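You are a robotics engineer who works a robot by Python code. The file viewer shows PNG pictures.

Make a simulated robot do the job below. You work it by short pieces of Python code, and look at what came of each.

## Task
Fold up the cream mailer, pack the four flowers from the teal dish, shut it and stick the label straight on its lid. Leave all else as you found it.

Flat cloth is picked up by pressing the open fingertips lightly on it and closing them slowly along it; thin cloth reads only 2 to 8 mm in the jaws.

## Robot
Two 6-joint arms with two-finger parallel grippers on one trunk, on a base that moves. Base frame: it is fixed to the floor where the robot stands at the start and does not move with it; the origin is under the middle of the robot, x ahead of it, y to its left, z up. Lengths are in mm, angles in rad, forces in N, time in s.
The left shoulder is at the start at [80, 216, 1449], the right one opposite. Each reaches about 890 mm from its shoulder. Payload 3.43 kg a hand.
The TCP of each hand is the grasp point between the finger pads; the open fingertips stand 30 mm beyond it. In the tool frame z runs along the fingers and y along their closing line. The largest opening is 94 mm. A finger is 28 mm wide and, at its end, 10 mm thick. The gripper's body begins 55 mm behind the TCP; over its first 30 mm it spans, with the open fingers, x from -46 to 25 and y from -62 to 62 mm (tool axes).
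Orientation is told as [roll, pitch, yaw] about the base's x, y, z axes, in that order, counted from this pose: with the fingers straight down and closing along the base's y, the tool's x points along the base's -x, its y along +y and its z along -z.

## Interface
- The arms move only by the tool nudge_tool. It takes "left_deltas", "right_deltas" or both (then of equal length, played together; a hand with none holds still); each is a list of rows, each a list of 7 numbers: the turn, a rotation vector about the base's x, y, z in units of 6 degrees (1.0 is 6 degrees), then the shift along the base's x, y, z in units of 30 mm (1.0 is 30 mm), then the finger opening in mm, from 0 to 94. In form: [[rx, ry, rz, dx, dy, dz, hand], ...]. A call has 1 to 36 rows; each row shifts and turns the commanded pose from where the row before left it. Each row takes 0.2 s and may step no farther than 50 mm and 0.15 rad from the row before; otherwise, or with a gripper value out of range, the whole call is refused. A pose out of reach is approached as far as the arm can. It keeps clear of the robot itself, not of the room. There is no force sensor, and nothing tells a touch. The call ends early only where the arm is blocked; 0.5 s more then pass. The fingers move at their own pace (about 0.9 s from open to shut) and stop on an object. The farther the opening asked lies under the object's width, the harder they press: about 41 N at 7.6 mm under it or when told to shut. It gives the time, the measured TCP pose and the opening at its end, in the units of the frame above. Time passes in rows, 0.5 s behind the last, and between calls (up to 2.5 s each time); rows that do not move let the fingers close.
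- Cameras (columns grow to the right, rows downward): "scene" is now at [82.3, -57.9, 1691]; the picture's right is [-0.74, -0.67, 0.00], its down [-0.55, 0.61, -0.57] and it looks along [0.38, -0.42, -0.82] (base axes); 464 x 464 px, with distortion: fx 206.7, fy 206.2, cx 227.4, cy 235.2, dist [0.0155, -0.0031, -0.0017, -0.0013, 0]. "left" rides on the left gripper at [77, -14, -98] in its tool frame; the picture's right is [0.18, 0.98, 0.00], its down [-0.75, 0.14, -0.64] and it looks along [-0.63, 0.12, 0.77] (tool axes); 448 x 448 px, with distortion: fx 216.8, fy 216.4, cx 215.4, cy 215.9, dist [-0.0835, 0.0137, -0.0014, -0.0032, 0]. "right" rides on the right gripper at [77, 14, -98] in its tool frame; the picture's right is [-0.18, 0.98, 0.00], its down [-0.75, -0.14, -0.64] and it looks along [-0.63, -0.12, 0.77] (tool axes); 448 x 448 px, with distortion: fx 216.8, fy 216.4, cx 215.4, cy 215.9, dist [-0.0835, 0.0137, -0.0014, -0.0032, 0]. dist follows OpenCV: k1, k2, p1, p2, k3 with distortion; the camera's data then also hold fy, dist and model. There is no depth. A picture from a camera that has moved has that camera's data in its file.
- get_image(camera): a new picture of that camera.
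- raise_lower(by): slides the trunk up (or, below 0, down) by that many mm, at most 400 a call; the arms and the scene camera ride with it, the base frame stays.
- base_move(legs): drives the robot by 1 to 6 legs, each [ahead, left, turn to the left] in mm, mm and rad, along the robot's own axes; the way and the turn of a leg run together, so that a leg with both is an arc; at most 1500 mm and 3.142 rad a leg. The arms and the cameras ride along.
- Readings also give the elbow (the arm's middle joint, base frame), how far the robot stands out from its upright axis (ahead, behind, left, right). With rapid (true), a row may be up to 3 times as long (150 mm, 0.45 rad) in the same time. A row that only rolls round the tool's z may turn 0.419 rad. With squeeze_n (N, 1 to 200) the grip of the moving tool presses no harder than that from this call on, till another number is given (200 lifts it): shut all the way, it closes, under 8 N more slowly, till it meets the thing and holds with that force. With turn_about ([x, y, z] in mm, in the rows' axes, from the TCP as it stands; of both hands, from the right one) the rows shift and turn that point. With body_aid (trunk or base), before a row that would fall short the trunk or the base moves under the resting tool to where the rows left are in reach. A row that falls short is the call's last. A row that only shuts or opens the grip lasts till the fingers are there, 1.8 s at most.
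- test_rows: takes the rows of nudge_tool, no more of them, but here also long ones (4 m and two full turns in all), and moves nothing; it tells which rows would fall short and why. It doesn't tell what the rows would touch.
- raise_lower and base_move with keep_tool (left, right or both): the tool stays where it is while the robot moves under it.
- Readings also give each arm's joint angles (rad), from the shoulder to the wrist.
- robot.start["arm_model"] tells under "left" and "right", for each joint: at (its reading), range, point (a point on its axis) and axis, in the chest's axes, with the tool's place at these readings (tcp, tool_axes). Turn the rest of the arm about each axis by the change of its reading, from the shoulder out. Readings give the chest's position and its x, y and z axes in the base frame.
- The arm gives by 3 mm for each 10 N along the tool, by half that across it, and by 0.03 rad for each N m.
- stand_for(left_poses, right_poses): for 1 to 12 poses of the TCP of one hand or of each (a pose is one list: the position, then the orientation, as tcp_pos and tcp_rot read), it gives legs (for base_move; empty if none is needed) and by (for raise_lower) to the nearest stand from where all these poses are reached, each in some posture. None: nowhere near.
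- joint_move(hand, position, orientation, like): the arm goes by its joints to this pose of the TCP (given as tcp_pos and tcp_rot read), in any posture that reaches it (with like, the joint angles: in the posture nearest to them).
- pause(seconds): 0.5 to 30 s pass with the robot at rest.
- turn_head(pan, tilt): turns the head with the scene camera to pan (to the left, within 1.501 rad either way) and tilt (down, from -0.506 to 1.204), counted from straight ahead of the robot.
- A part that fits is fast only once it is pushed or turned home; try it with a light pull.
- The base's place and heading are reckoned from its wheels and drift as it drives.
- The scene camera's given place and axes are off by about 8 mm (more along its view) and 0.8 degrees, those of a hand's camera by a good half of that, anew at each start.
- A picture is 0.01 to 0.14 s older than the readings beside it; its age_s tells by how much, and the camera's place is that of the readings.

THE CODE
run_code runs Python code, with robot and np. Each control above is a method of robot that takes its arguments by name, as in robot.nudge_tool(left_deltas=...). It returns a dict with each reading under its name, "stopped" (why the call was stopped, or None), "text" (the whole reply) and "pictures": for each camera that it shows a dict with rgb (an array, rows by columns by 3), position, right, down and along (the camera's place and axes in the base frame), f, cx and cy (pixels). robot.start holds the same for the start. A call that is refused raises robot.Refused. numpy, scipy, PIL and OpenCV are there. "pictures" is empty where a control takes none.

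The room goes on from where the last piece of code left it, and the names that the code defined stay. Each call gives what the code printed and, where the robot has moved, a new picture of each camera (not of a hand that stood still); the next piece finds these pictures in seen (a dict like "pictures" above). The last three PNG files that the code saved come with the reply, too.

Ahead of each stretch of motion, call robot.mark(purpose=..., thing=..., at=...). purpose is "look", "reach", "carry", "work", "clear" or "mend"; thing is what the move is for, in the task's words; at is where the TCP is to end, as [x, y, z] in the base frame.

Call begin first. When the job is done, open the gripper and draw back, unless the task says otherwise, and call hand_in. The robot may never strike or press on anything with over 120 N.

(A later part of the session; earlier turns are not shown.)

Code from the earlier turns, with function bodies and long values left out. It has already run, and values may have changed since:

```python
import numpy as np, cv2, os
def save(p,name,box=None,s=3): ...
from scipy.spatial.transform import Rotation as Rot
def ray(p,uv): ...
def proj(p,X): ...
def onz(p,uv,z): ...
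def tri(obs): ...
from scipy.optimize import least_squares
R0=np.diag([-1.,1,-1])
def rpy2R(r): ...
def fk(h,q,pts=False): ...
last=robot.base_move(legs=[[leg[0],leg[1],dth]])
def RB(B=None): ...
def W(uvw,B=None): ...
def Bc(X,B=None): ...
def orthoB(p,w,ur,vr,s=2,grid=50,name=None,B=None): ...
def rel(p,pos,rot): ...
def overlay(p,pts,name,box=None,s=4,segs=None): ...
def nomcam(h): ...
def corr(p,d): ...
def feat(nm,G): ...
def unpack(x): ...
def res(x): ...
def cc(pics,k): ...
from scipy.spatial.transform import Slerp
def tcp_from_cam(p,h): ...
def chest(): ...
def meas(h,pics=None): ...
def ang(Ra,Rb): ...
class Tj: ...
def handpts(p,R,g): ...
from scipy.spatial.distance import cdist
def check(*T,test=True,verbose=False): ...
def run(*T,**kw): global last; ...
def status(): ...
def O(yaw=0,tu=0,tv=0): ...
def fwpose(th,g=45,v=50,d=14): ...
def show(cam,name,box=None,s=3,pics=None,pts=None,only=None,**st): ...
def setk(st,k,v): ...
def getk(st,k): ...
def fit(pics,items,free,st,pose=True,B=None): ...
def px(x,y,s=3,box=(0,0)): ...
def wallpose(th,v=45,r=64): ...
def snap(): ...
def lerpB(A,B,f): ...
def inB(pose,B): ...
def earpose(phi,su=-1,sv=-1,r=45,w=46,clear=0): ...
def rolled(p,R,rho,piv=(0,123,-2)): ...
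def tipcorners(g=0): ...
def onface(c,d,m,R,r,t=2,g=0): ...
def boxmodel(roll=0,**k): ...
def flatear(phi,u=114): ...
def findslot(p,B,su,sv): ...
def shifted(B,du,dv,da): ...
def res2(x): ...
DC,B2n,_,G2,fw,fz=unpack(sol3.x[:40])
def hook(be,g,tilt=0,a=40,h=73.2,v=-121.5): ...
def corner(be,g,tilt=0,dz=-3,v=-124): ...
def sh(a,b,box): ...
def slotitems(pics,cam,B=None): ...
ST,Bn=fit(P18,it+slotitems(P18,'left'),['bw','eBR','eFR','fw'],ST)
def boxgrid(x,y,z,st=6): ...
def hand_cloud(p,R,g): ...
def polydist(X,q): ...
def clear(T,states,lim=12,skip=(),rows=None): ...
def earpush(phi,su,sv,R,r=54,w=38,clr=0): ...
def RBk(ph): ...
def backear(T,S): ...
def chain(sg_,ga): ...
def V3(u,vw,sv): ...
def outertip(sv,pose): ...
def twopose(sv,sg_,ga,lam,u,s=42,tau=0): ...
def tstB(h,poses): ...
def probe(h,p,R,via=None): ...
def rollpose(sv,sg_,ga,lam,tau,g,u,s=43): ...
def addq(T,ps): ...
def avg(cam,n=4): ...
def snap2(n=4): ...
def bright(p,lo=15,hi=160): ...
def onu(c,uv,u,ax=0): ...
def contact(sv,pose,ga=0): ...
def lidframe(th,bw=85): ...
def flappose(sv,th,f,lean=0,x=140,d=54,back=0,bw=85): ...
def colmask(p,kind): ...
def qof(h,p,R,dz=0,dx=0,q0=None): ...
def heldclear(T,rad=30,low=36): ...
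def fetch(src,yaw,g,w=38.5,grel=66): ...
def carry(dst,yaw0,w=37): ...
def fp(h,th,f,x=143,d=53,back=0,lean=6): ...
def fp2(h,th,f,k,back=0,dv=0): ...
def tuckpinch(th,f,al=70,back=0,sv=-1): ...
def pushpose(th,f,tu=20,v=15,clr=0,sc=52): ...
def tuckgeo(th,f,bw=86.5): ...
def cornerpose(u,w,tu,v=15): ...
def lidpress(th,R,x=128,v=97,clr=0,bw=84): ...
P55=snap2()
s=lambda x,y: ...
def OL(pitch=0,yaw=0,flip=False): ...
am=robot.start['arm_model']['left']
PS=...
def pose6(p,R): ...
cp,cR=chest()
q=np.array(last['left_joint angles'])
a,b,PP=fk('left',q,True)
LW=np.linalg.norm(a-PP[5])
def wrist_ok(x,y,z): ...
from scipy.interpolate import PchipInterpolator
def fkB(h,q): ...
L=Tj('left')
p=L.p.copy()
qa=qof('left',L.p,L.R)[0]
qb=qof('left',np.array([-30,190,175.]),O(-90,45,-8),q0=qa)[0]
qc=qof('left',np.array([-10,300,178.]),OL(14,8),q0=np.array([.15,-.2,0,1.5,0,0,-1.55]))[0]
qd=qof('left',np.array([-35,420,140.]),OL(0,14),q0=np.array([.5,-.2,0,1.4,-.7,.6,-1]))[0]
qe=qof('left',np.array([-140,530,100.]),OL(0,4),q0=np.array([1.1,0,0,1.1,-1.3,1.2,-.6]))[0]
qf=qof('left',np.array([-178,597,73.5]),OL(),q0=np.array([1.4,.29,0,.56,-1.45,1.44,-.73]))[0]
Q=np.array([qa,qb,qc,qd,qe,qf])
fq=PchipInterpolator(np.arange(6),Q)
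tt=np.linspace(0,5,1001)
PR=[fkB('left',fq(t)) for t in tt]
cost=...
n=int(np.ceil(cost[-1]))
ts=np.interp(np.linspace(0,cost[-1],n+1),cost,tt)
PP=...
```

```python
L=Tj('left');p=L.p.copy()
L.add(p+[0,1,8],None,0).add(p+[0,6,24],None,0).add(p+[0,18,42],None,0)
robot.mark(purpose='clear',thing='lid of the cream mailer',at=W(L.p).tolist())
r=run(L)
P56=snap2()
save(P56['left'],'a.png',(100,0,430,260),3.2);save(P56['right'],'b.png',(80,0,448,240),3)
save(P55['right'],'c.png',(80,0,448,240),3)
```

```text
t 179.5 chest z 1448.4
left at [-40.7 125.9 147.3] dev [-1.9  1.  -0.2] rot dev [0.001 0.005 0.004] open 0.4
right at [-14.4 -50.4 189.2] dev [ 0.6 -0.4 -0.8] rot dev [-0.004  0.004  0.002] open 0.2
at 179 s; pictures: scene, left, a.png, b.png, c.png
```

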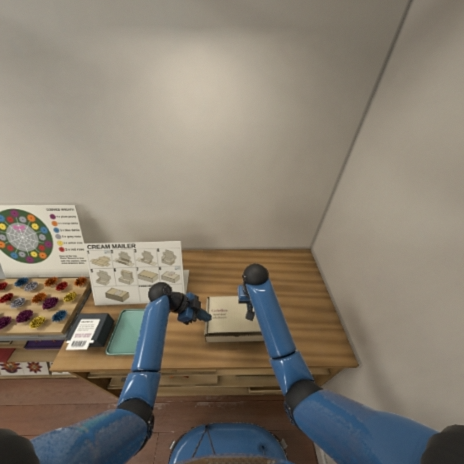

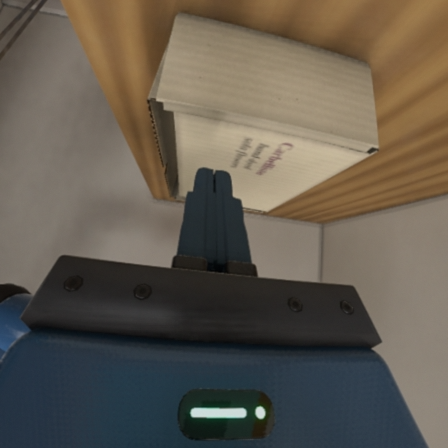

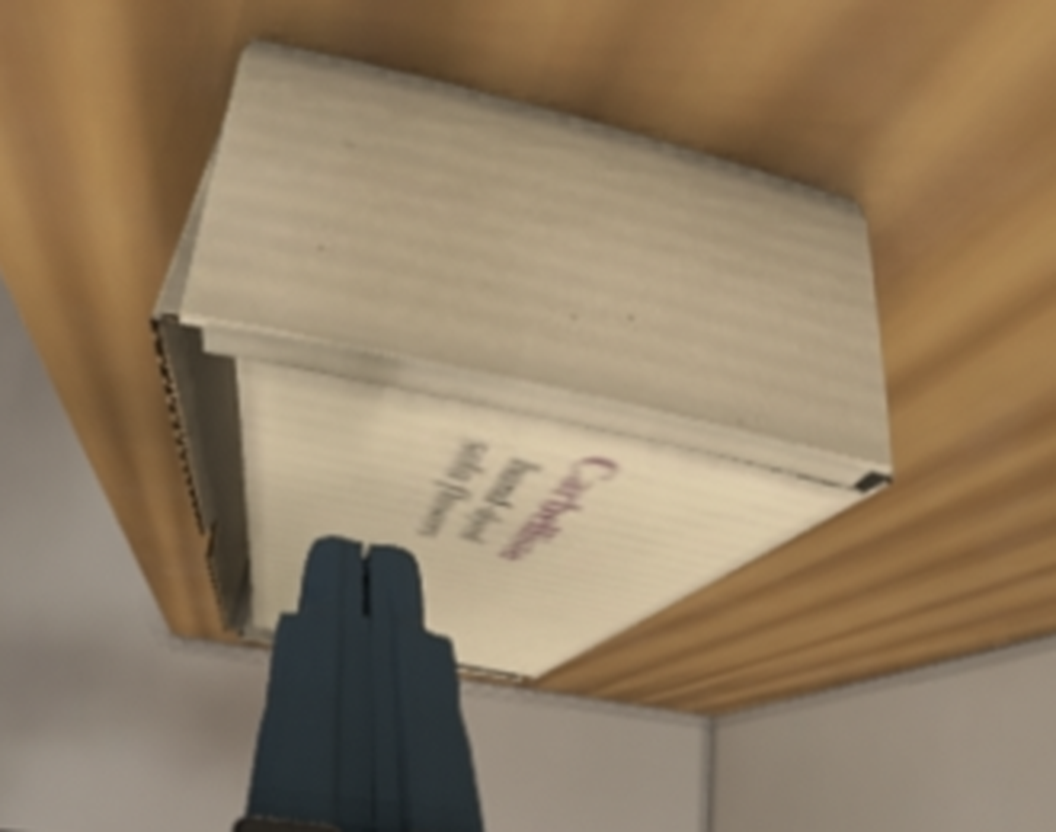

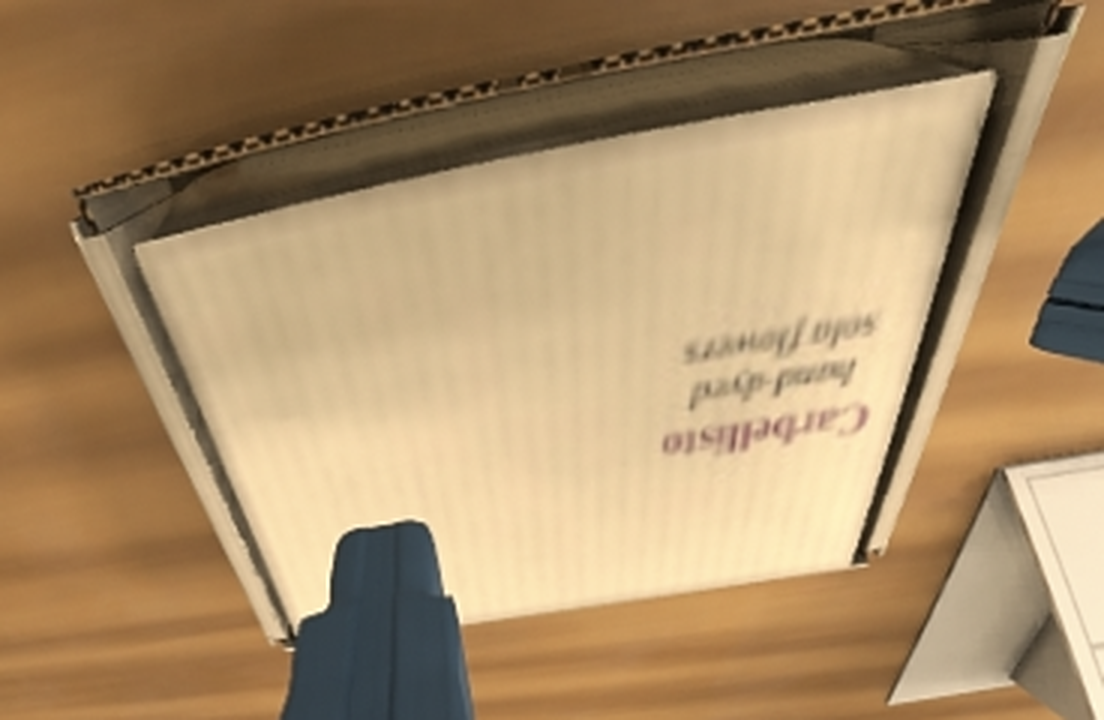

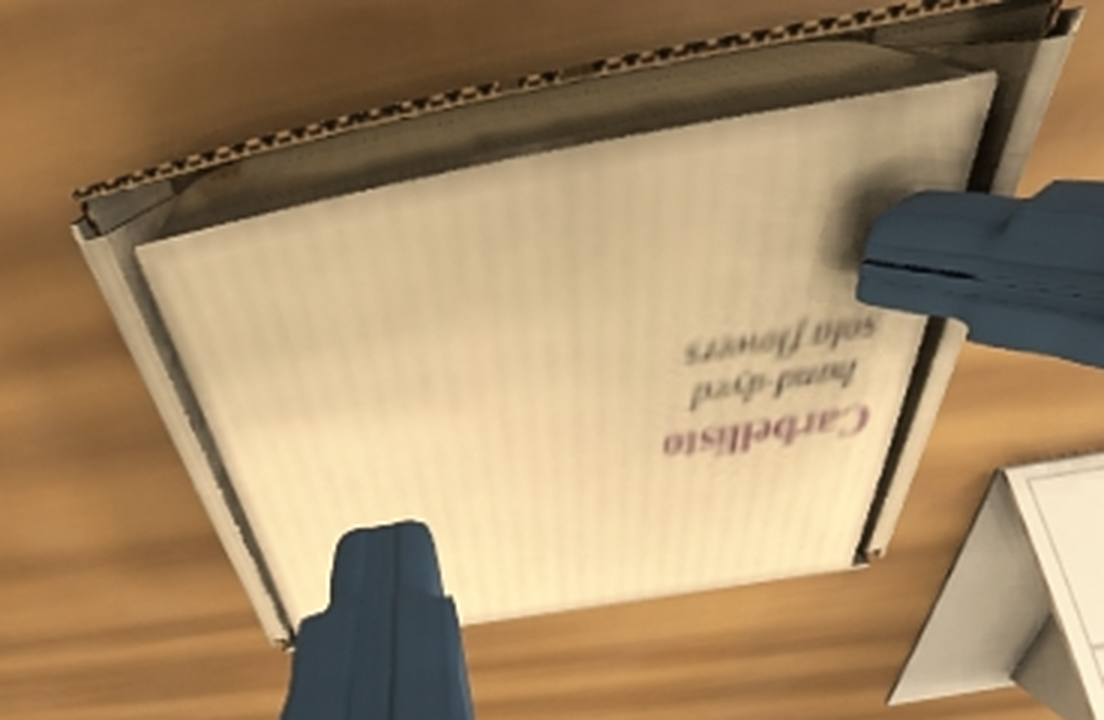

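```python
def obst(x):
    X=np.vstack(list(hand_cloud(*x))+[handpts(*x)])
    def bd(lo,hi): return np.linalg.norm(np.maximum(np.maximum(np.array(lo)-X,X-np.array(hi)),0),axis=1).min()
    sheet=((103-(X[:,1]-231)*.04+.46*X[:,2]-X[:,0])*.9)[(X[:,1]>215)&(X[:,2]<300)]
    return dict(disp=round(bd([-105,516,-2],[25,690,73])),label=round(bd([-131,557,71],[-13,639,74])),dish=round(bd([-135,320,-2],[62,520,12])),box=round(bd([-87,-126,-2],[88,126,82])),sheet=round(sheet.min()) if len(sheet) else 999,table=round(bd([-180,-460,-35],[400,700,-2])))
def qwrist(x,y,z,q5,q6,q7):
    def f(v): return fk('left',np.array([v[0],v[1],0,v[2],q5,q6,q7]),True)[2][5]-[x,y,z]
    v=least_squares(f,[0,-.2,1.6]).x;return np.array([v[0],v[1],0,v[2],q5,q6,q7])
def jpath(T,Q,g,vs=38,dq=.25,verbose=True):
    fq=PchipInterpolator(np.arange(len(Q)),np.array(Q));tt=np.linspace(0,len(Q)-1,801);PR=[fkB(T.h,fq(t)) for t in tt]
    cost=np.r_[0,np.cumsum([max(np.linalg.norm(a[0]-b[0])/vs,ang(a[1],b[1])/.14,np.abs(fq(t1)-fq(t0)).max()/dq) for a,b,t0,t1 in zip(PR[:-1],PR[1:],tt[:-1],tt[1:])])]
    n=int(np.ceil(cost[-1]));ts=np.interp(np.linspace(0,cost[-1],n+1),cost,tt)
    for t in ts[1:]:
        T.add(*fkB(T.h,fq(t)),g);PP=fk(T.h,fq(t),True)[2]
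        if verbose: print(T.p.round(),fq(t)[[4,5,6]].round(2),PP[5].round(),obst(T.L[-1]))
    return T
L=Tj('left');qa=qof('left',L.p,L.R)[0]
qb=qof('left',np.array([-34,205,165.]),O(-90,42,-6),q0=qa)[0]
qc=qwrist(312,245,-425,-.04,0,-1.5)
qd=qof('left',np.array([-38,430,138.]),OL(0,16),q0=np.array([.5,-.2,0,1.4,-.7,.6,-1]))[0]
qe=qof('left',np.array([-152,525,104.]),OL(0,4),q0=np.array([1.1,0,0,1.1,-1.3,1.2,-.6]))[0]
qf=qof('left',np.array([-180,596,74.]),OL(),q0=np.array([1.4,.29,0,.56,-1.45,1.44,-.73]))[0]
jpath(L,[qa,qb,qc,qd,qe,qf],24)
print(len(L),robot.test_rows(left_deltas=L.rows())['text'])
```

```text
[-45. 131. 139.] [ 0.57 -1.64 -1.47] [ 464.  209. -335.] {'disp': 261, 'label': 298, 'dish': 152, 'box': 22, 'sheet': 170, 'table': 106}
[-48. 142. 134.] [ 0.45 -1.58 -1.46] [ 442.  200. -331.] {'disp': 261, 'label': 298, 'dish': 154, 'box': 21, 'sheet': 184, 'table': 100}
[-50. 156. 134.] [ 0.33 -1.5  -1.45] [ 421.  194. -327.] {'disp': 258, 'label': 296, 'dish': 158, 'box': 25, 'sheet': 198, 'table': 98}
[-49. 171. 138.] [ 0.23 -1.41 -1.44] [ 401.  190. -325.] {'disp': 252, 'label': 289, 'dish': 164, 'box': 33, 'sheet': 191, 'table': 101}
[-46. 186. 145.] [ 0.13 -1.31 -1.44] [ 383.  188. -323.] {'disp': 246, 'label': 283, 'dish': 159, 'box': 49, 'sheet': 198, 'table': 108}
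[-41. 198. 155.] [ 0.05 -1.19 -1.43] [ 366.  188. -324.] {'disp': 242, 'label': 278, 'dish': 154, 'box': 66, 'sheet': 187, 'table': 118}
[-33. 205. 166.] [ 0.01 -1.03 -1.43] [ 353.  188. -330.] {'disp': 239, 'label': 275, 'dish': 156, 'box': 78, 'sheet': 155, 'table': 130}
[-22. 212. 174.] [-0.   -0.85 -1.44] [ 344.  193. -342.] {'disp': 233, 'label': 268, 'dish': 159, 'box': 90, 'sheet': 150, 'table': 139}
[-13. 225. 182.] [-0.01 -0.67 -1.45] [ 338.  201. -357.] {'disp': 222, 'label': 258, 'dish': 159, 'box': 95, 'sheet': 147, 'table': 149}
[ -6. 242. 190.] [-0.01 -0.48 -1.47] [ 331.  211. -374.] {'disp': 208, 'label': 243, 'dish': 153, 'box': 101, 'sheet': 146, 'table': 155}
[ -4. 262. 196.] [-0.02 -0.28 -1.48] [ 324.  223. -393.] {'disp': 192, 'label': 226, 'dish': 144, 'box': 111, 'sheet': 144, 'table': 153}
[ -7. 288. 200.] [-0.03 -0.09 -1.5 ] [ 316.  237. -414.] {'disp': 171, 'label': 205, 'dish': 136, 'box': 127, 'sheet': 145, 'table': 149}
[-15. 323. 195.] [-0.08  0.09 -1.48] [ 309.  256. -439.] {'disp': 142, 'label': 175, 'dish': 124, 'box': 147, 'sheet': 146, 'table': 138}
[-20. 356. 178.] [-0.21  0.19 -1.36] [ 305.  277. -462.] {'disp': 110, 'label': 141, 'dish': 105, 'box': 169, 'sheet': 142, 'table': 119}
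[-26. 387. 158.] [-0.39  0.28 -1.19] [ 302.  301. -484.] {'disp': 79, 'label': 107, 'dish': 85, 'box': 192, 'sheet': 138, 'table': 99}
[-34. 420. 141.] [-0.58  0.39 -1.02] [ 294.  331. -503.] {'disp': 54, 'label': 73, 'dish': 68, 'box': 222, 'sheet': 137, 'table': 82}
[-50. 453. 136.] [-0.78  0.56 -0.87] [ 277.  366. -516.] {'disp': 52, 'label': 45, 'dish': 59, 'box': 260, 'sheet': 148, 'table': 73}
[-75. 481. 134.] [-0.98  0.76 -0.74] [ 251.  403. -524.] {'disp': 32, 'label': 48, 'dish': 54, 'box': 299, 'sheet': 168, 'table': 68}
[-105.  502.  126.] [-1.17  0.95 -0.62] [ 218.  437. -529.] {'disp': 28, 'label': 47, 'dish': 50, 'box': 330, 'sheet': 191, 'table': 60}
[-136.  517.  113.] [-1.32  1.13 -0.53] [ 185.  464. -536.] {'disp': 19, 'label': 29, 'dish': 63, 'box': 354, 'sheet': 215, 'table': 51}
[-162.  536.   95.] [-1.41  1.29 -0.51] [ 158.  494. -551.] {'disp': 27, 'label': 6, 'dish': 61, 'box': 382, 'sheet': 231, 'table': 50}
[-178.  566.   81.] [-1.45  1.4  -0.57] [ 142.  531. -566.] {'disp': 42, 'label': 17, 'dish': 58, 'box': 417, 'sheet': 237, 'table': 56}
[-180.  596.   74.] [-1.46  1.44 -0.71] [ 140.  563. -572.] {'disp': 45, 'label': 21, 'dish': 75, 'box': 449, 'sheet': 236, 'table': 50}
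23 every row is in reach
at 179 s; pictures: scene
```

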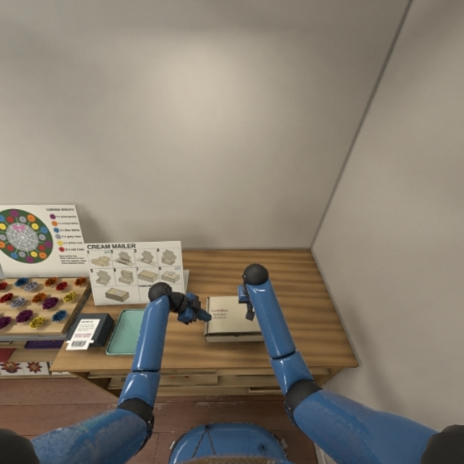

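```python
L=Tj('left')
qb0=qof('left',np.array([-42,162,154.]),O(-90,18,-23),q0=qa)[0]
qb=qof('left',np.array([-34,208,168.]),O(-90,44,-5),q0=qa)[0]
qd=qof('left',np.array([-42,430,146.]),OL(0,16),q0=np.array([.5,-.2,0,1.4,-.7,.6,-1]))[0]
qe=qof('left',np.array([-166,524,114.]),OL(0,3),q0=np.array([1.1,0,0,1.1,-1.3,1.2,-.6]))[0]
jpath(L,[qa,qb0,qb,qc,qd,qe,qf],24,verbose=False)
ob=[obst(x) for x in L.L];mn={k:min(o[k] for o in ob) for k in ob[0]};print(mn,[int(x[0][2]) for x in L.L])
t=robot.test_rows(left_deltas=L.rows())['text'];print(len(L),t)
if 'every row' in t and min(mn.values())>=15:
    robot.mark(purpose='reach',thing='label on its dispenser',at=W(L.p).tolist())
    r=run(L);print(r['left_joint angles'])
    P57=snap2()
    save(P57['left'],'a.png',None,2.4);save(P57['scene'],'b.png',(30,290,150,410),8)
```

```text
{'disp': 33, 'label': 15, 'dish': 63, 'box': 33, 'sheet': 142, 'table': 50} [147, 152, 154, 153, 151, 151, 157, 167, 176, 184, 191, 197, 200, 193, 177, 160, 146, 144, 143, 134, 121, 101, 83, 74]
23 every row is in reach
t 185.1 chest z 1448.3
left at [-183.2  596.4   73.1] dev [-3.2  0.4 -0.9] rot dev [-0.003 -0.006  0.002] open 23.9
right at [-14.3 -50.1 188.5] dev [ 0.7 -0.1 -1.5] rot dev [-0.004  0.004  0.002] open 0.2
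[1.407, 0.281, 0.0, 0.578, -1.459, 1.449, -0.716]
at 185 s; pictures: scene, left, a.png, b.png
```

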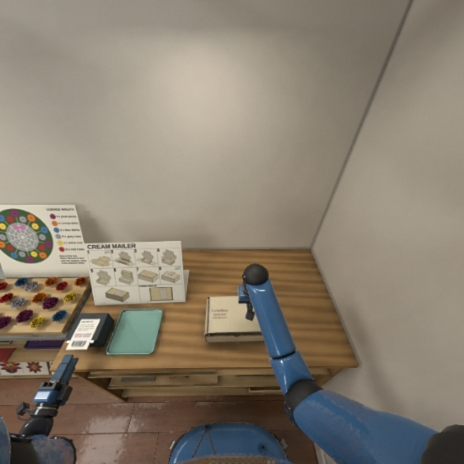

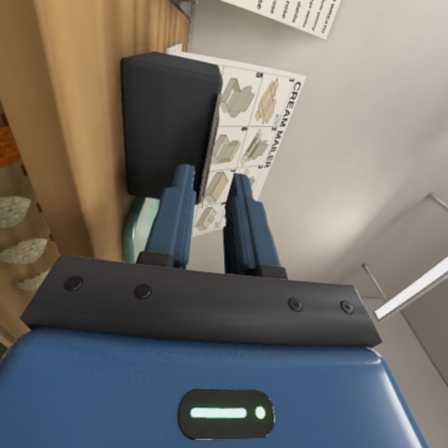

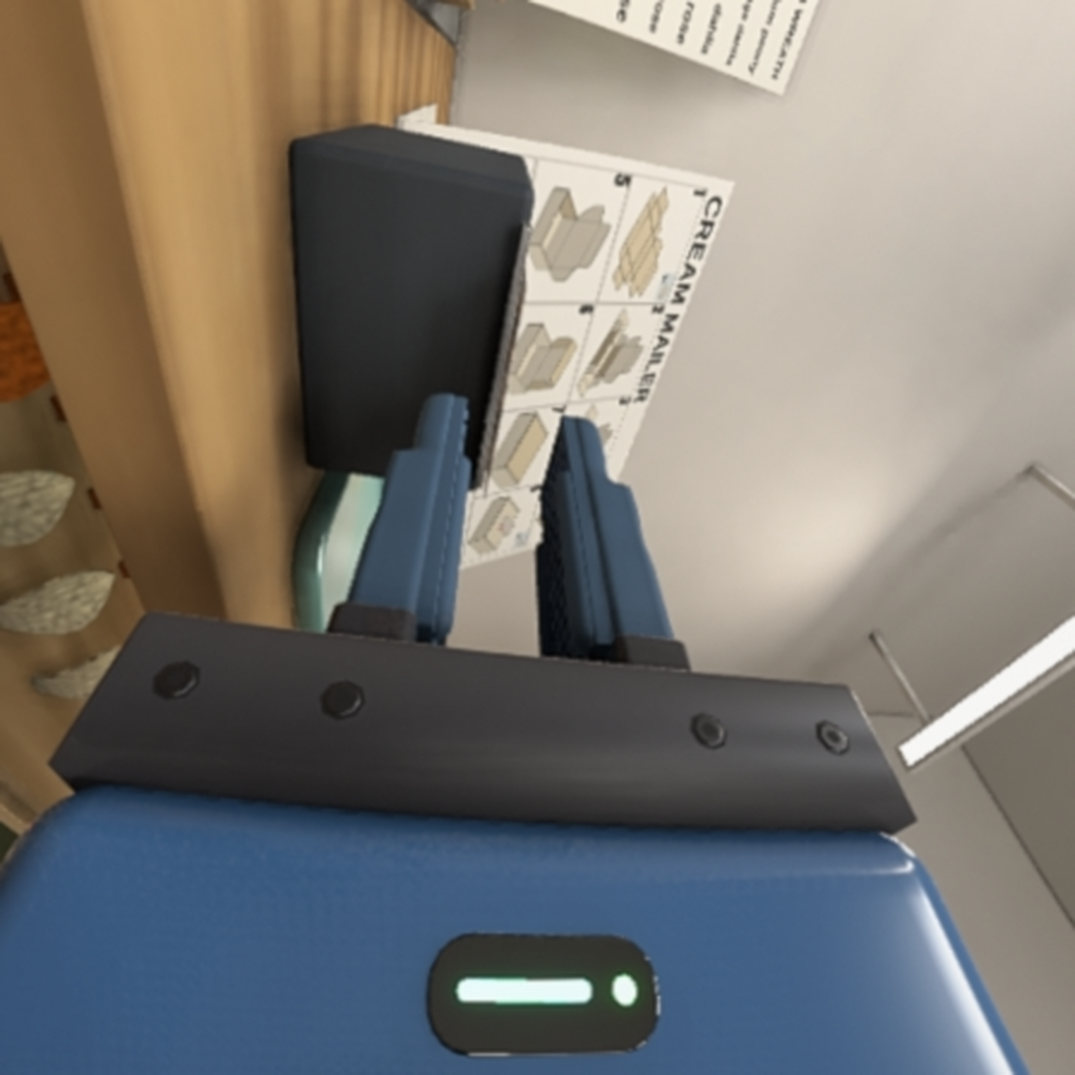

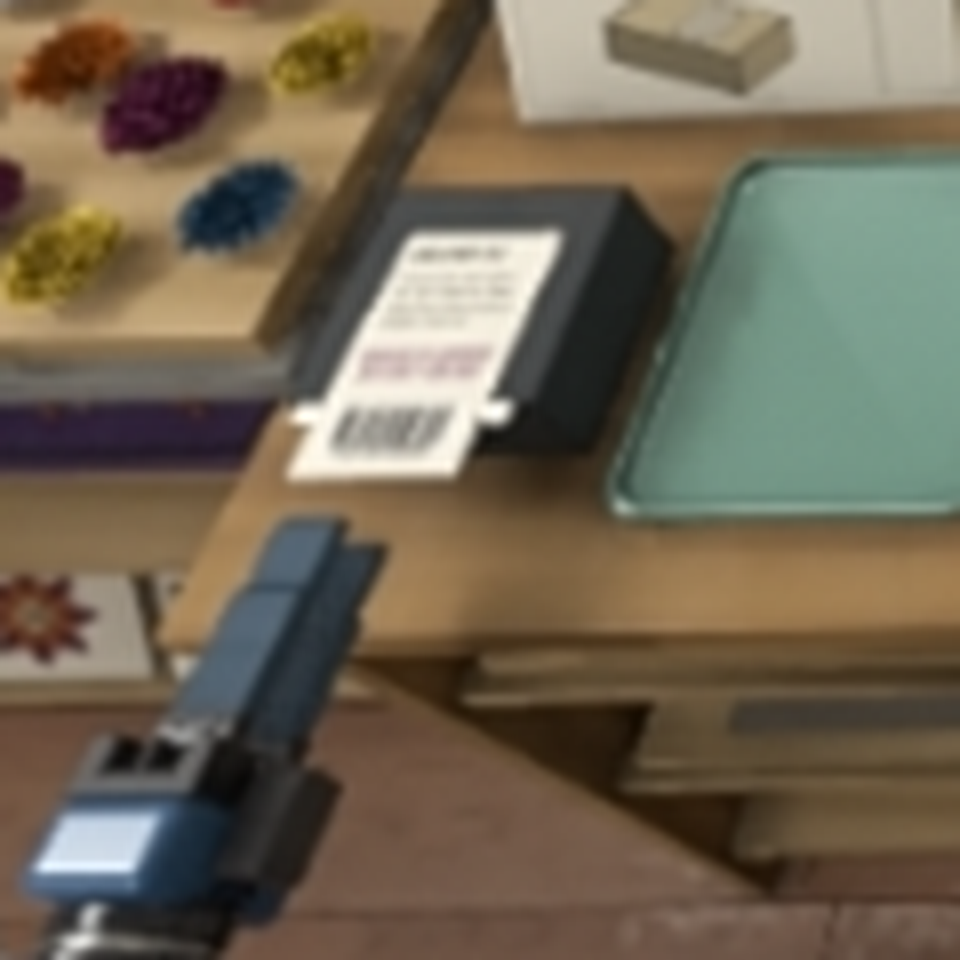

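```python
P57l=avg('left',8);c=corr(P57l,DC['left'])
save(bright(P57l,10,170),'a.png',(180,75,250,220),7)
pts=[[-130,638,72.5],[-130,558,72.5],[-104,638,72.5],[-104,558,72.5],[-104,650,72],[-104,546,72]]
print([np.round((proj(c,W(p))[0]+.5-[180,75])*7).tolist() for p in pts])
overlay(dict(c,rgb=bright(P57l,10,170)),W(pts),'b.png',(180,75,250,220),7);
```

```text
[[286.0, 285.0], [156.0, 952.0], [278.0, 218.0], [163.0, 833.0], [296.0, 95.0], [147.0, 902.0]]
at 185 s; pictures: a.png, b.png
```

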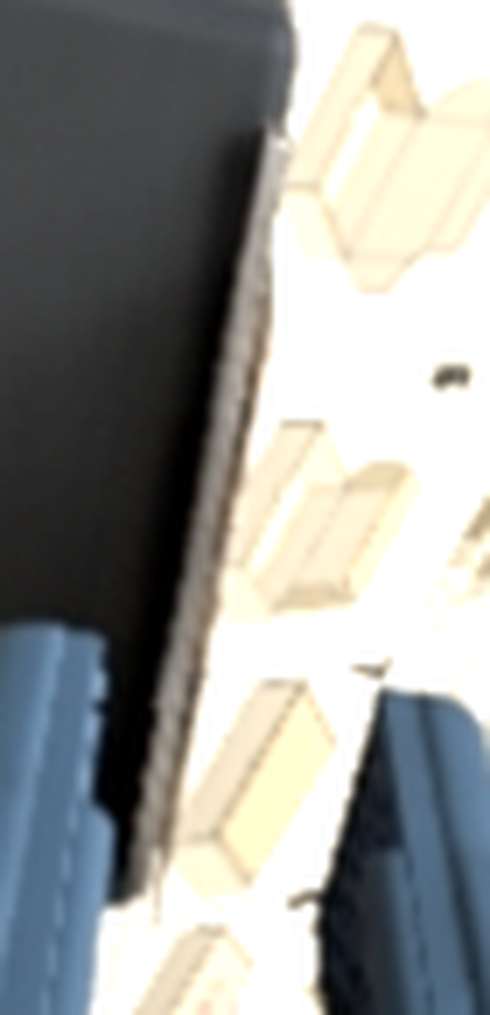

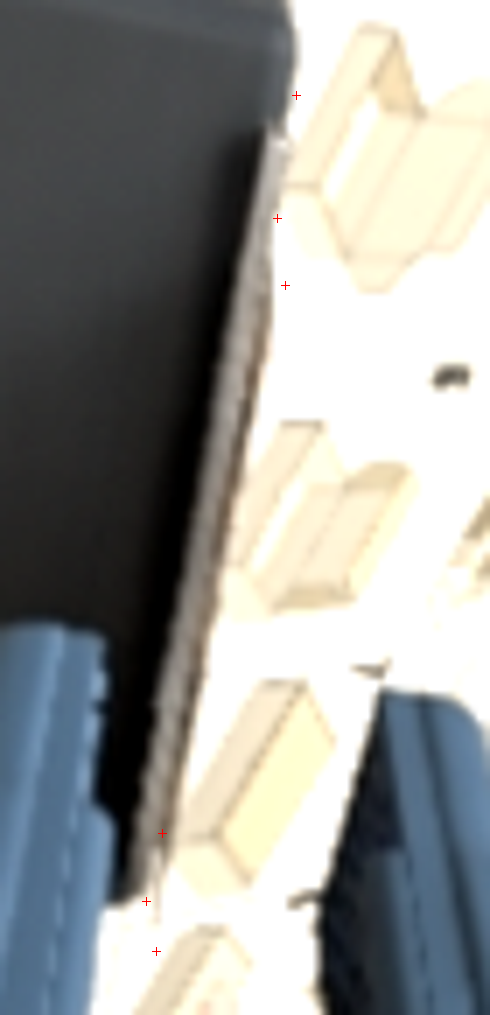

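```python
P57s=avg('scene',10);cs=corr(P57s,DC['scene']);save(P57s,'a.png',(55,330,105,370),20)
pm,Rm=meas('left');pm=Bc(pm);Rm=RB().T@Rm
tips=[pm+Rm@np.array(x) for x in([14,12,28.5],[-14,12,28.5],[14,21,28],[-14,21,28],[-14,-12,28.5])]
overlay(cs,W(np.array(tips+[[-130,638,72],[-130,558,72],[-104,650,72],[-104,546,72],[-13,558,72],[-13,638,72]])),'b.png',(55,315,110,370),18);
```

```text
at 185 s; pictures: a.png, b.png
```

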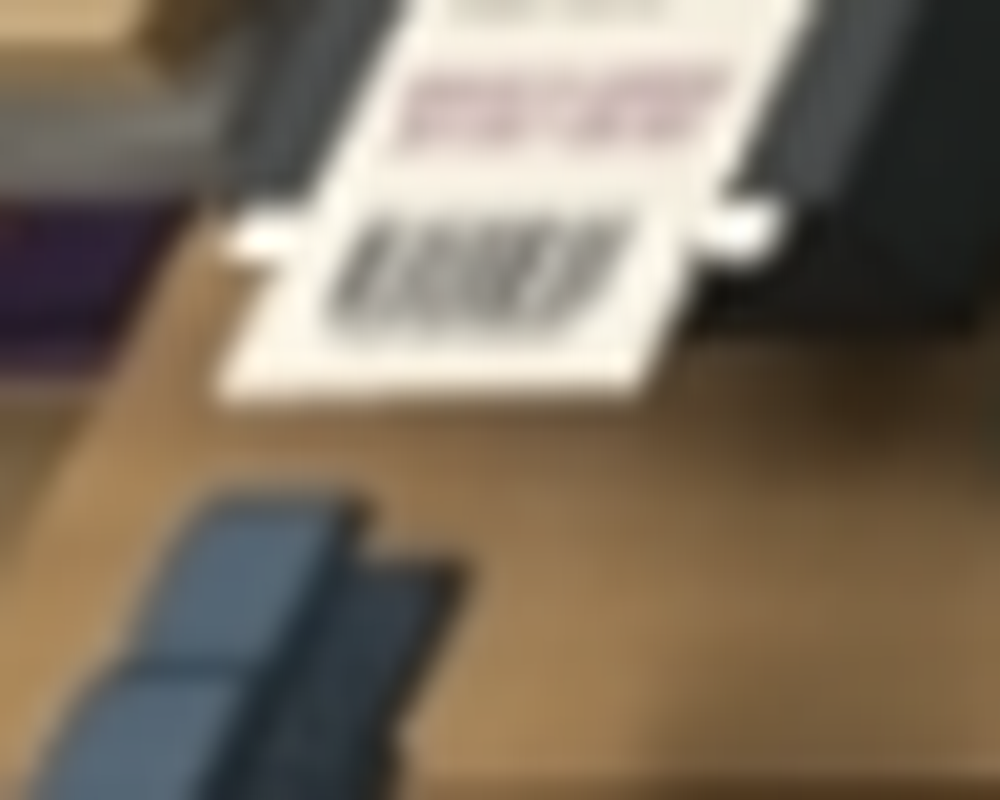

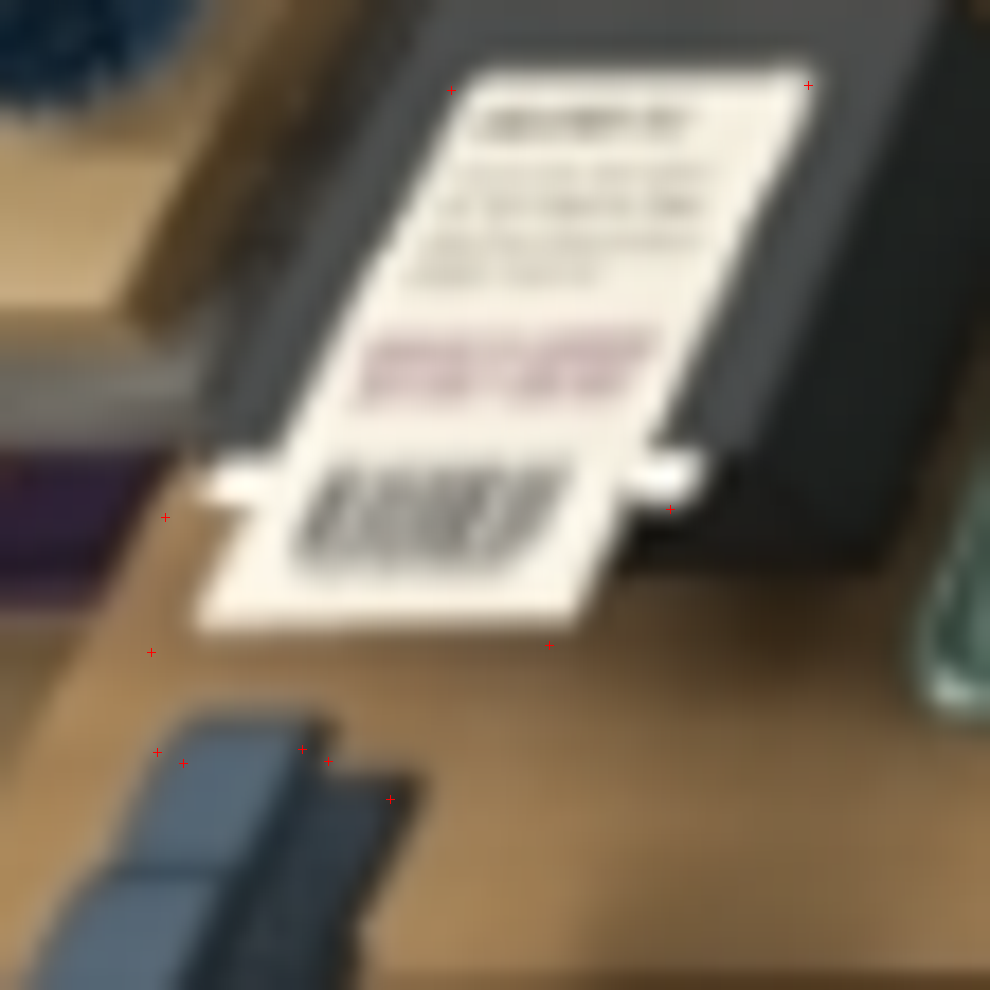

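```python
L=Tj('left')
L.add(np.array([-162,597,73.2]),OL(),20).add(np.array([-145,597,73.]),OL(),16).add(np.array([-137.8,597,73.]),OL(),16).wait(1,0)
print(robot.test_rows(left_deltas=L.rows())['text'])
robot.mark(purpose='reach',thing='label on its dispenser',at=W(L.p).tolist())
r=run(L)
P58=snap2();save(bright(P58['left'],10,200),'a.png',(150,20,290,260),4.2)
if r['left_opening']<3:
    L=Tj('left');p=L.p.copy();L.add(p+[0,0,4]).add(p+[0,0,10])
    robot.mark(purpose='work',thing='label, peeled off its dispenser',at=W(L.p).tolist())
    r=run(L)
    P59=snap2();save(bright(P59['left'],10,200),'b.png',(150,20,290,260),4.2);save(P59['scene'],'c.png',(45,300,125,380),12)
```

```text
every row is in reach
t 186.8 chest z 1447.8
left at [-139.9  597.8   73.1] dev [-2.1  0.8  0.1] rot dev [-0.    -0.002 -0.001] open 0.2
right at [-15.  -50.4 188.7] dev [ 0.  -0.4 -1.3] rot dev [-0.004  0.004  0.002] open 0.2
t 188.4 chest z 1447.8
left at [-140.3  598.2   83.3] dev [-2.5  1.2  0.3] rot dev [-0.    -0.002 -0.001] open 0.2
right at [-15.  -50.2 188.7] dev [ 0.  -0.2 -1.3] rot dev [-0.004  0.004  0.002] open 0.2
at 188 s; pictures: scene, left, a.png, b.png, c.png
```

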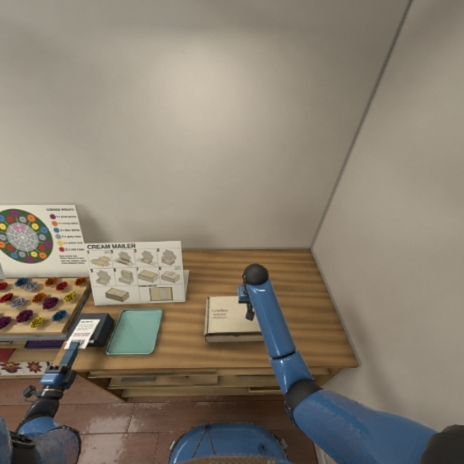

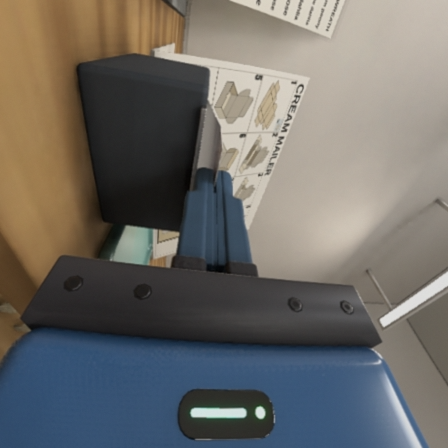

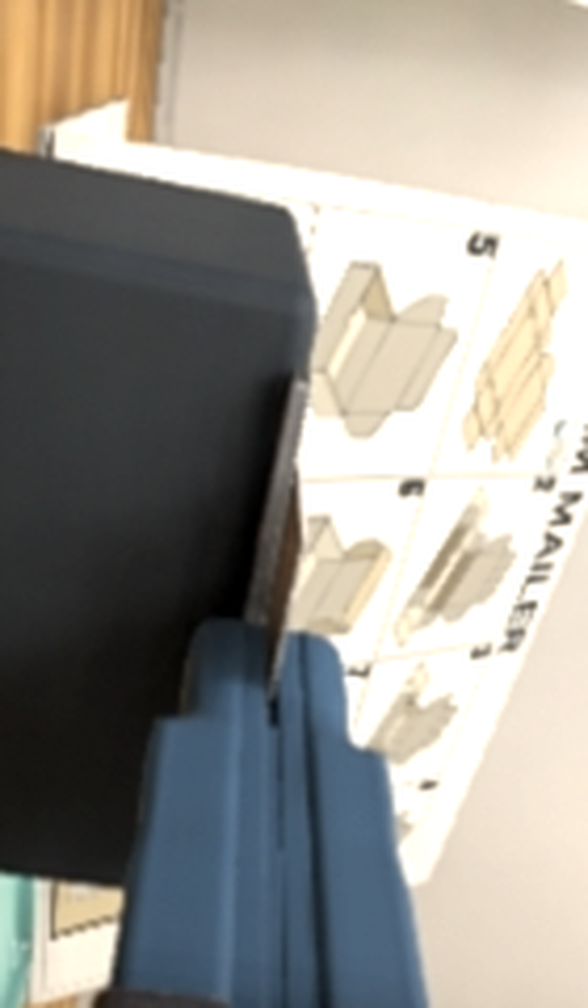

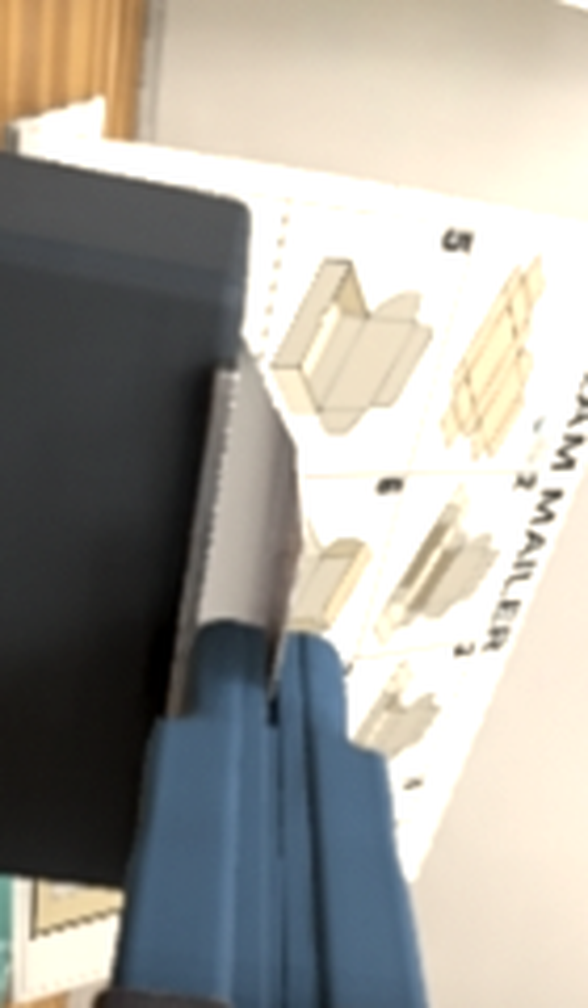

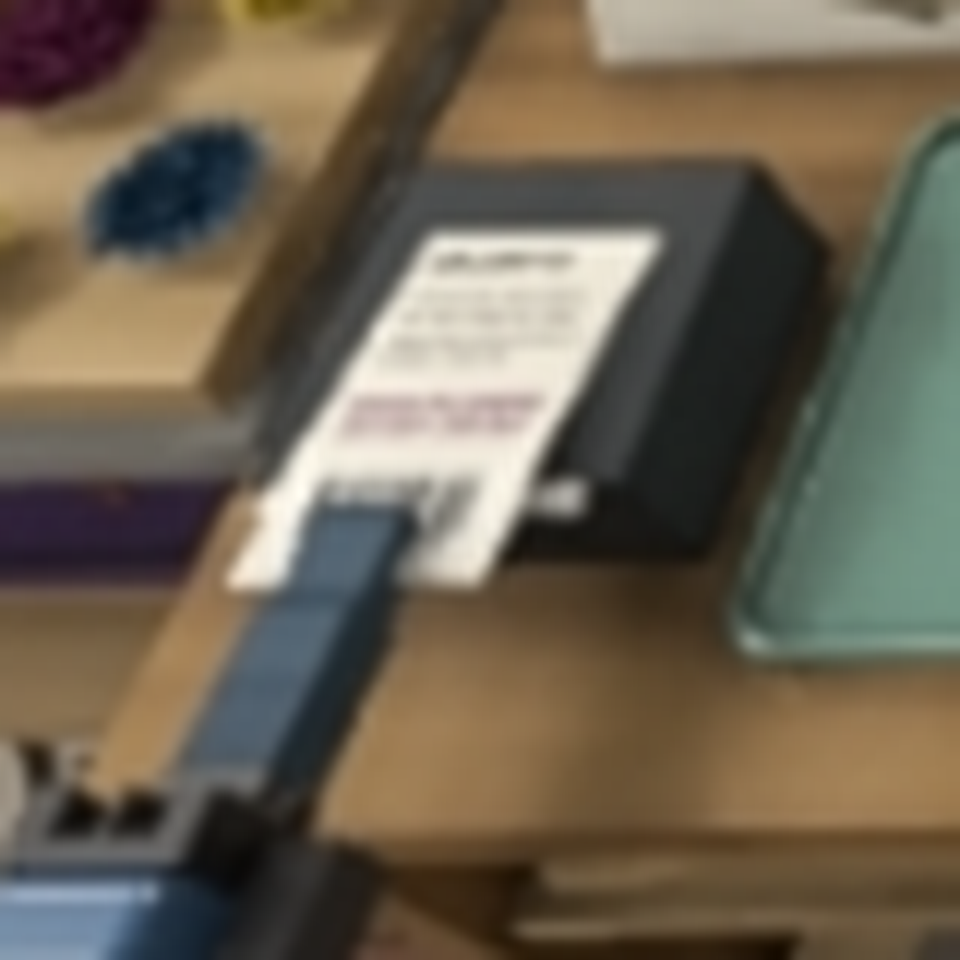

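```python
c=cc(P59,'left');b=lambda x,y:px(x,y,4.2,(150,20))
print([onu(c,b(*xy),638,1).round(1) for xy in((303,545),(295,440),(270,385),(245,340))])
L=Tj('left');p=L.p.copy()
L.add(p+[0,0,10],OL(-1)).add(p+[0,-1,24],OL(-3)).add(p+[0,-3,40],OL(-5))
print(robot.test_rows(left_deltas=L.rows())['text'])
r=run(L)
P60=snap2();save(bright(P60['left'],10,200),'b.png',(110,10,290,260),4);save(P60['scene'],'c.png',(45,295,125,375),12)
```

```text
[array([-139.5,  638. ,   82.8]), array([-102.2,  638. ,   82.9]), array([-74.6, 638. ,  79.5]), array([-44.6, 638. ,  74.8])]
every row is in reach
t 189.4 chest z 1447.8
left at [-139.4  594.8  123.2] dev [-1.6  0.8  0.2] rot dev [ 0.     0.004 -0.001] open 0.2
right at [-14.8 -50.4 188.6] dev [ 0.2 -0.4 -1.4] rot dev [-0.004  0.004  0.002] open 0.2
at 189 s; pictures: scene, left, b.png, c.png
```

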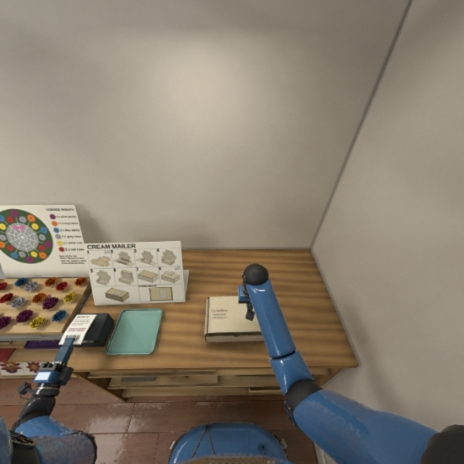

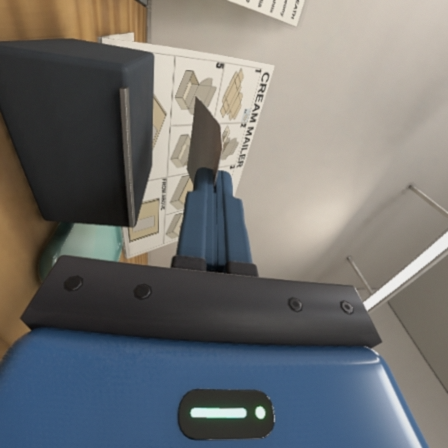

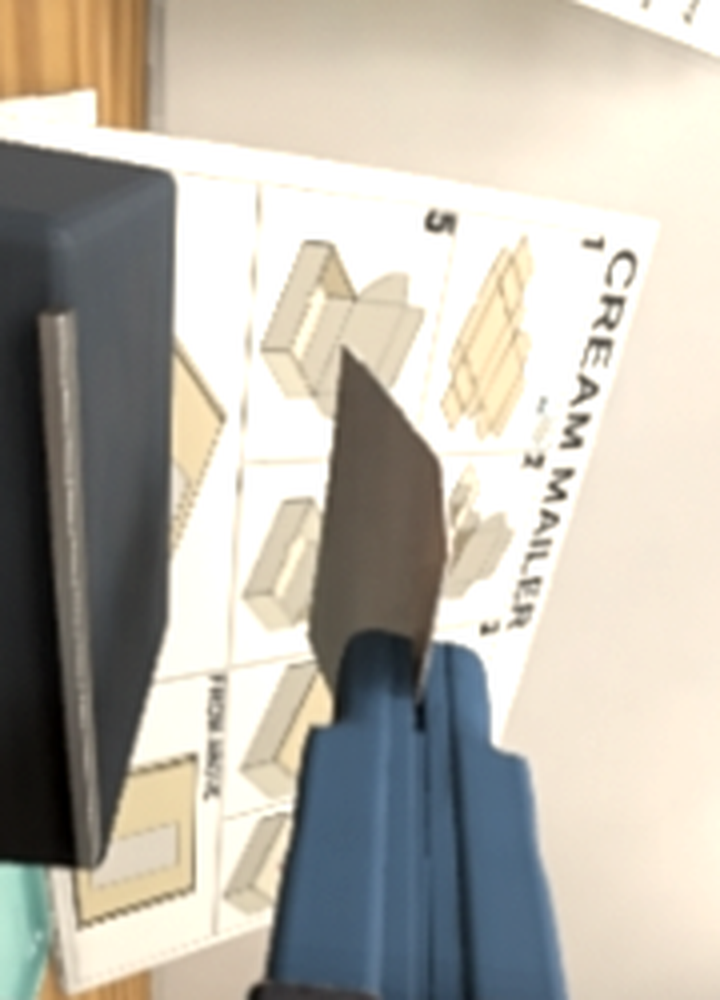

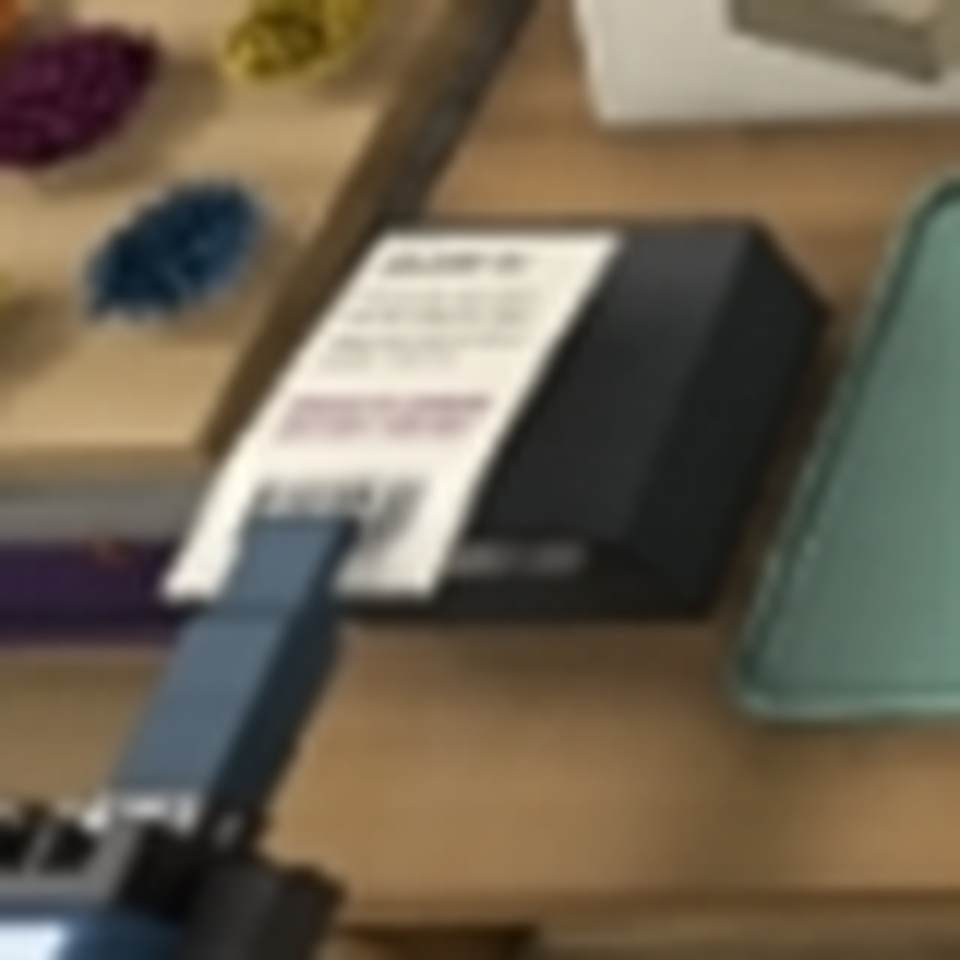

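```python
c=cc(P60,'left');b=lambda x,y:px(x,y,4,(110,10));pt,Rt_=tcp_from_cam(P60['left'],'left')
def tool_on_x(c,uv,x,pt,R):
    o,d=ray(c,uv);a=R.T@(o-pt);e=R.T@d;return a+e*(x-a[0])/e[0]
print('far left',tool_on_x(c,b(342,344),40,pt,Rt_).round(1),'far right',tool_on_x(c,b(308,640),-40,pt,Rt_).round(1),'knee',tool_on_x(c,b(440,465),40,pt,Rt_).round(1))
# lid corners from the right camera
Pr=avg('right',8);cr=corr(Pr,DC['right']);a=lambda x,y:px(x,y,3,(80,0))
for w in(75,77): print(w,[Bc(onz(cr,a(*xy),W([0,0,ww])[2])).round(1) for xy,ww in(((135,245),w),((995,70),w),((855,563),79),((297,640),79))])
l56=cc(P56,'left');print('front left',Bc(tri([(cc(P56,'right'),a(995,70)),(l56,px(232,345,3.2,(100,0)))])[0]).round(1),'back left',Bc(tri([(cc(P56,'right'),a(855,563)),(l56,px(857,491,3.2,(100,0)))])[0]).round(1),'back right',Bc(tri([(cc(P56,'right'),a(297,642)),(l56,px(531,680,3.2,(100,0)))])[0]).round(1))
orthoB(cr,77,(-110,110),(-150,150),3.5,grid=20,name='a.png')
L=Tj('left');q=qof('left',L.p,L.R)[0];Q=[q]
for p,R in[([-108,520,138],OL(-7,3)),([-45,430,146],OL(-9,8)),([-32,330,148],OL(-10,8)),([-42,220,148],OL(-10,0)),([-54,110,143],OL(-7,-5)),([-60,25,133],OL(-2,-2)),([-59,-13,122],OL(0,0))]:
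    T0=fkB('left',q)
    for f in np.linspace(0,1,8)[1:]: q=qof('left',T0[0]*(1-f)+f*np.array(p,float),Slerp([0,1],Rot.from_matrix([T0[1],R]))(f).as_matrix(),q0=q)[0]
    Q.append(q)
jpath(L,Q,0,vs=38,dq=.28)
print(len(L),robot.test_rows(left_deltas=L.rows())['text'])
A_=np.vstack(hand_cloud(*Tj('right').L[0]));print(min(cdist(A_,np.vstack(hand_cloud(*x))).min() for x in L.L))
```

```text
far left [ 40.  -19.7  99.5] far right [-40.  -20.3 120.8] knee [40.  -1.2 31.3]
75 [array([ -69.5, -109. ,   75. ]), array([-72.4, 111.2,  75. ]), array([ 79.5, 116. ,  79. ]), array([  79.1, -108.6,   79. ])]
77 [array([ -69.8, -108.2,   77. ]), array([-72.7, 109.7,  77. ]), array([ 79.5, 116. ,  79. ]), array([  79.1, -108.6,   79. ])]
front left [-73.2 113.4  72.3] back left [ 79.9 117.3  77.8] back right [  82.4 -109.8   78.7]
[-129.  558.  128.] [-1.31  1.29 -0.55] [ 192.  521. -537.] {'disp': 46, 'label': 40, 'dish': 64, 'box': 397, 'sheet': 219, 'table': 62}
[-111.  526.  137.] [-1.23  1.18 -0.55] [ 210.  484. -533.] {'disp': 50, 'label': 30, 'dish': 61, 'box': 359, 'sheet': 209, 'table': 67}
[-88. 497. 142.] [-1.11  1.04 -0.6 ] [ 235.  447. -532.] {'disp': 31, 'label': 40, 'dish': 60, 'box': 323, 'sheet': 190, 'table': 70}
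[-64. 468. 144.] [-0.95  0.9  -0.73] [ 260.  410. -531.] {'disp': 30, 'label': 31, 'dish': 58, 'box': 290, 'sheet': 170, 'table': 72}
[-46. 434. 146.] [-0.79  0.79 -0.86] [ 278.  373. -531.] {'disp': 39, 'label': 42, 'dish': 59, 'box': 254, 'sheet': 156, 'table': 73}
[-37. 398. 148.] [-0.58  0.71 -1.04] [ 288.  336. -532.] {'disp': 45, 'label': 76, 'dish': 61, 'box': 215, 'sheet': 150, 'table': 75}
[-33. 360. 148.] [-0.34  0.65 -1.26] [ 293.  296. -533.] {'disp': 76, 'label': 113, 'dish': 60, 'box': 177, 'sheet': 148, 'table': 74}
[-32. 322. 148.] [-0.15  0.64 -1.44] [ 293.  263. -533.] {'disp': 108, 'label': 147, 'dish': 60, 'box': 142, 'sheet': 149, 'table': 74}
[-34. 285. 149.] [-0.01  0.64 -1.56] [ 290.  235. -533.] {'disp': 141, 'label': 181, 'dish': 63, 'box': 108, 'sheet': 153, 'table': 75}
[-39. 247. 149.] [ 0.12  0.64 -1.68] [ 285.  208. -533.] {'disp': 174, 'label': 214, 'dish': 77, 'box': 73, 'sheet': 159, 'table': 75}
[-43. 210. 147.] [ 0.27  0.65 -1.82] [ 280.  179. -533.] {'disp': 207, 'label': 247, 'dish': 83, 'box': 38, 'sheet': 162, 'table': 74}
[-46. 172. 146.] [ 0.45  0.67 -1.98] [ 277.  149. -532.] {'disp': 242, 'label': 281, 'dish': 93, 'box': 6, 'sheet': 237, 'table': 74}
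[-50. 134. 145.] [ 0.64  0.7  -2.15] [ 273.  117. -529.] {'disp': 277, 'label': 316, 'dish': 114, 'box': 10, 'sheet': 240, 'table': 73}
[-56.  97. 142.] [ 0.84  0.74 -2.32] [ 267.   83. -526.] {'disp': 314, 'label': 352, 'dish': 142, 'box': 14, 'sheet': 999, 'table': 73}
[-58.  60. 138.] [ 1.04  0.83 -2.49] [ 263.   41. -523.] {'disp': 353, 'label': 392, 'dish': 176, 'box': 19, 'sheet': 999, 'table': 72}
[-60.  22. 133.] [ 1.21  0.93 -2.62] [ 260.   -4. -519.] {'disp': 393, 'label': 433, 'dish': 212, 'box': 25, 'sheet': 999, 'table': 70}
[-59. -13. 122.] [ 1.3   1.02 -2.65] [ 261.  -46. -523.] {'disp': 431, 'label': 470, 'dish': 245, 'box': 26, 'sheet': 999, 'table': 62}
17 every row is in reach
32.52367541538479
at 189 s; pictures: scene, a.png
```

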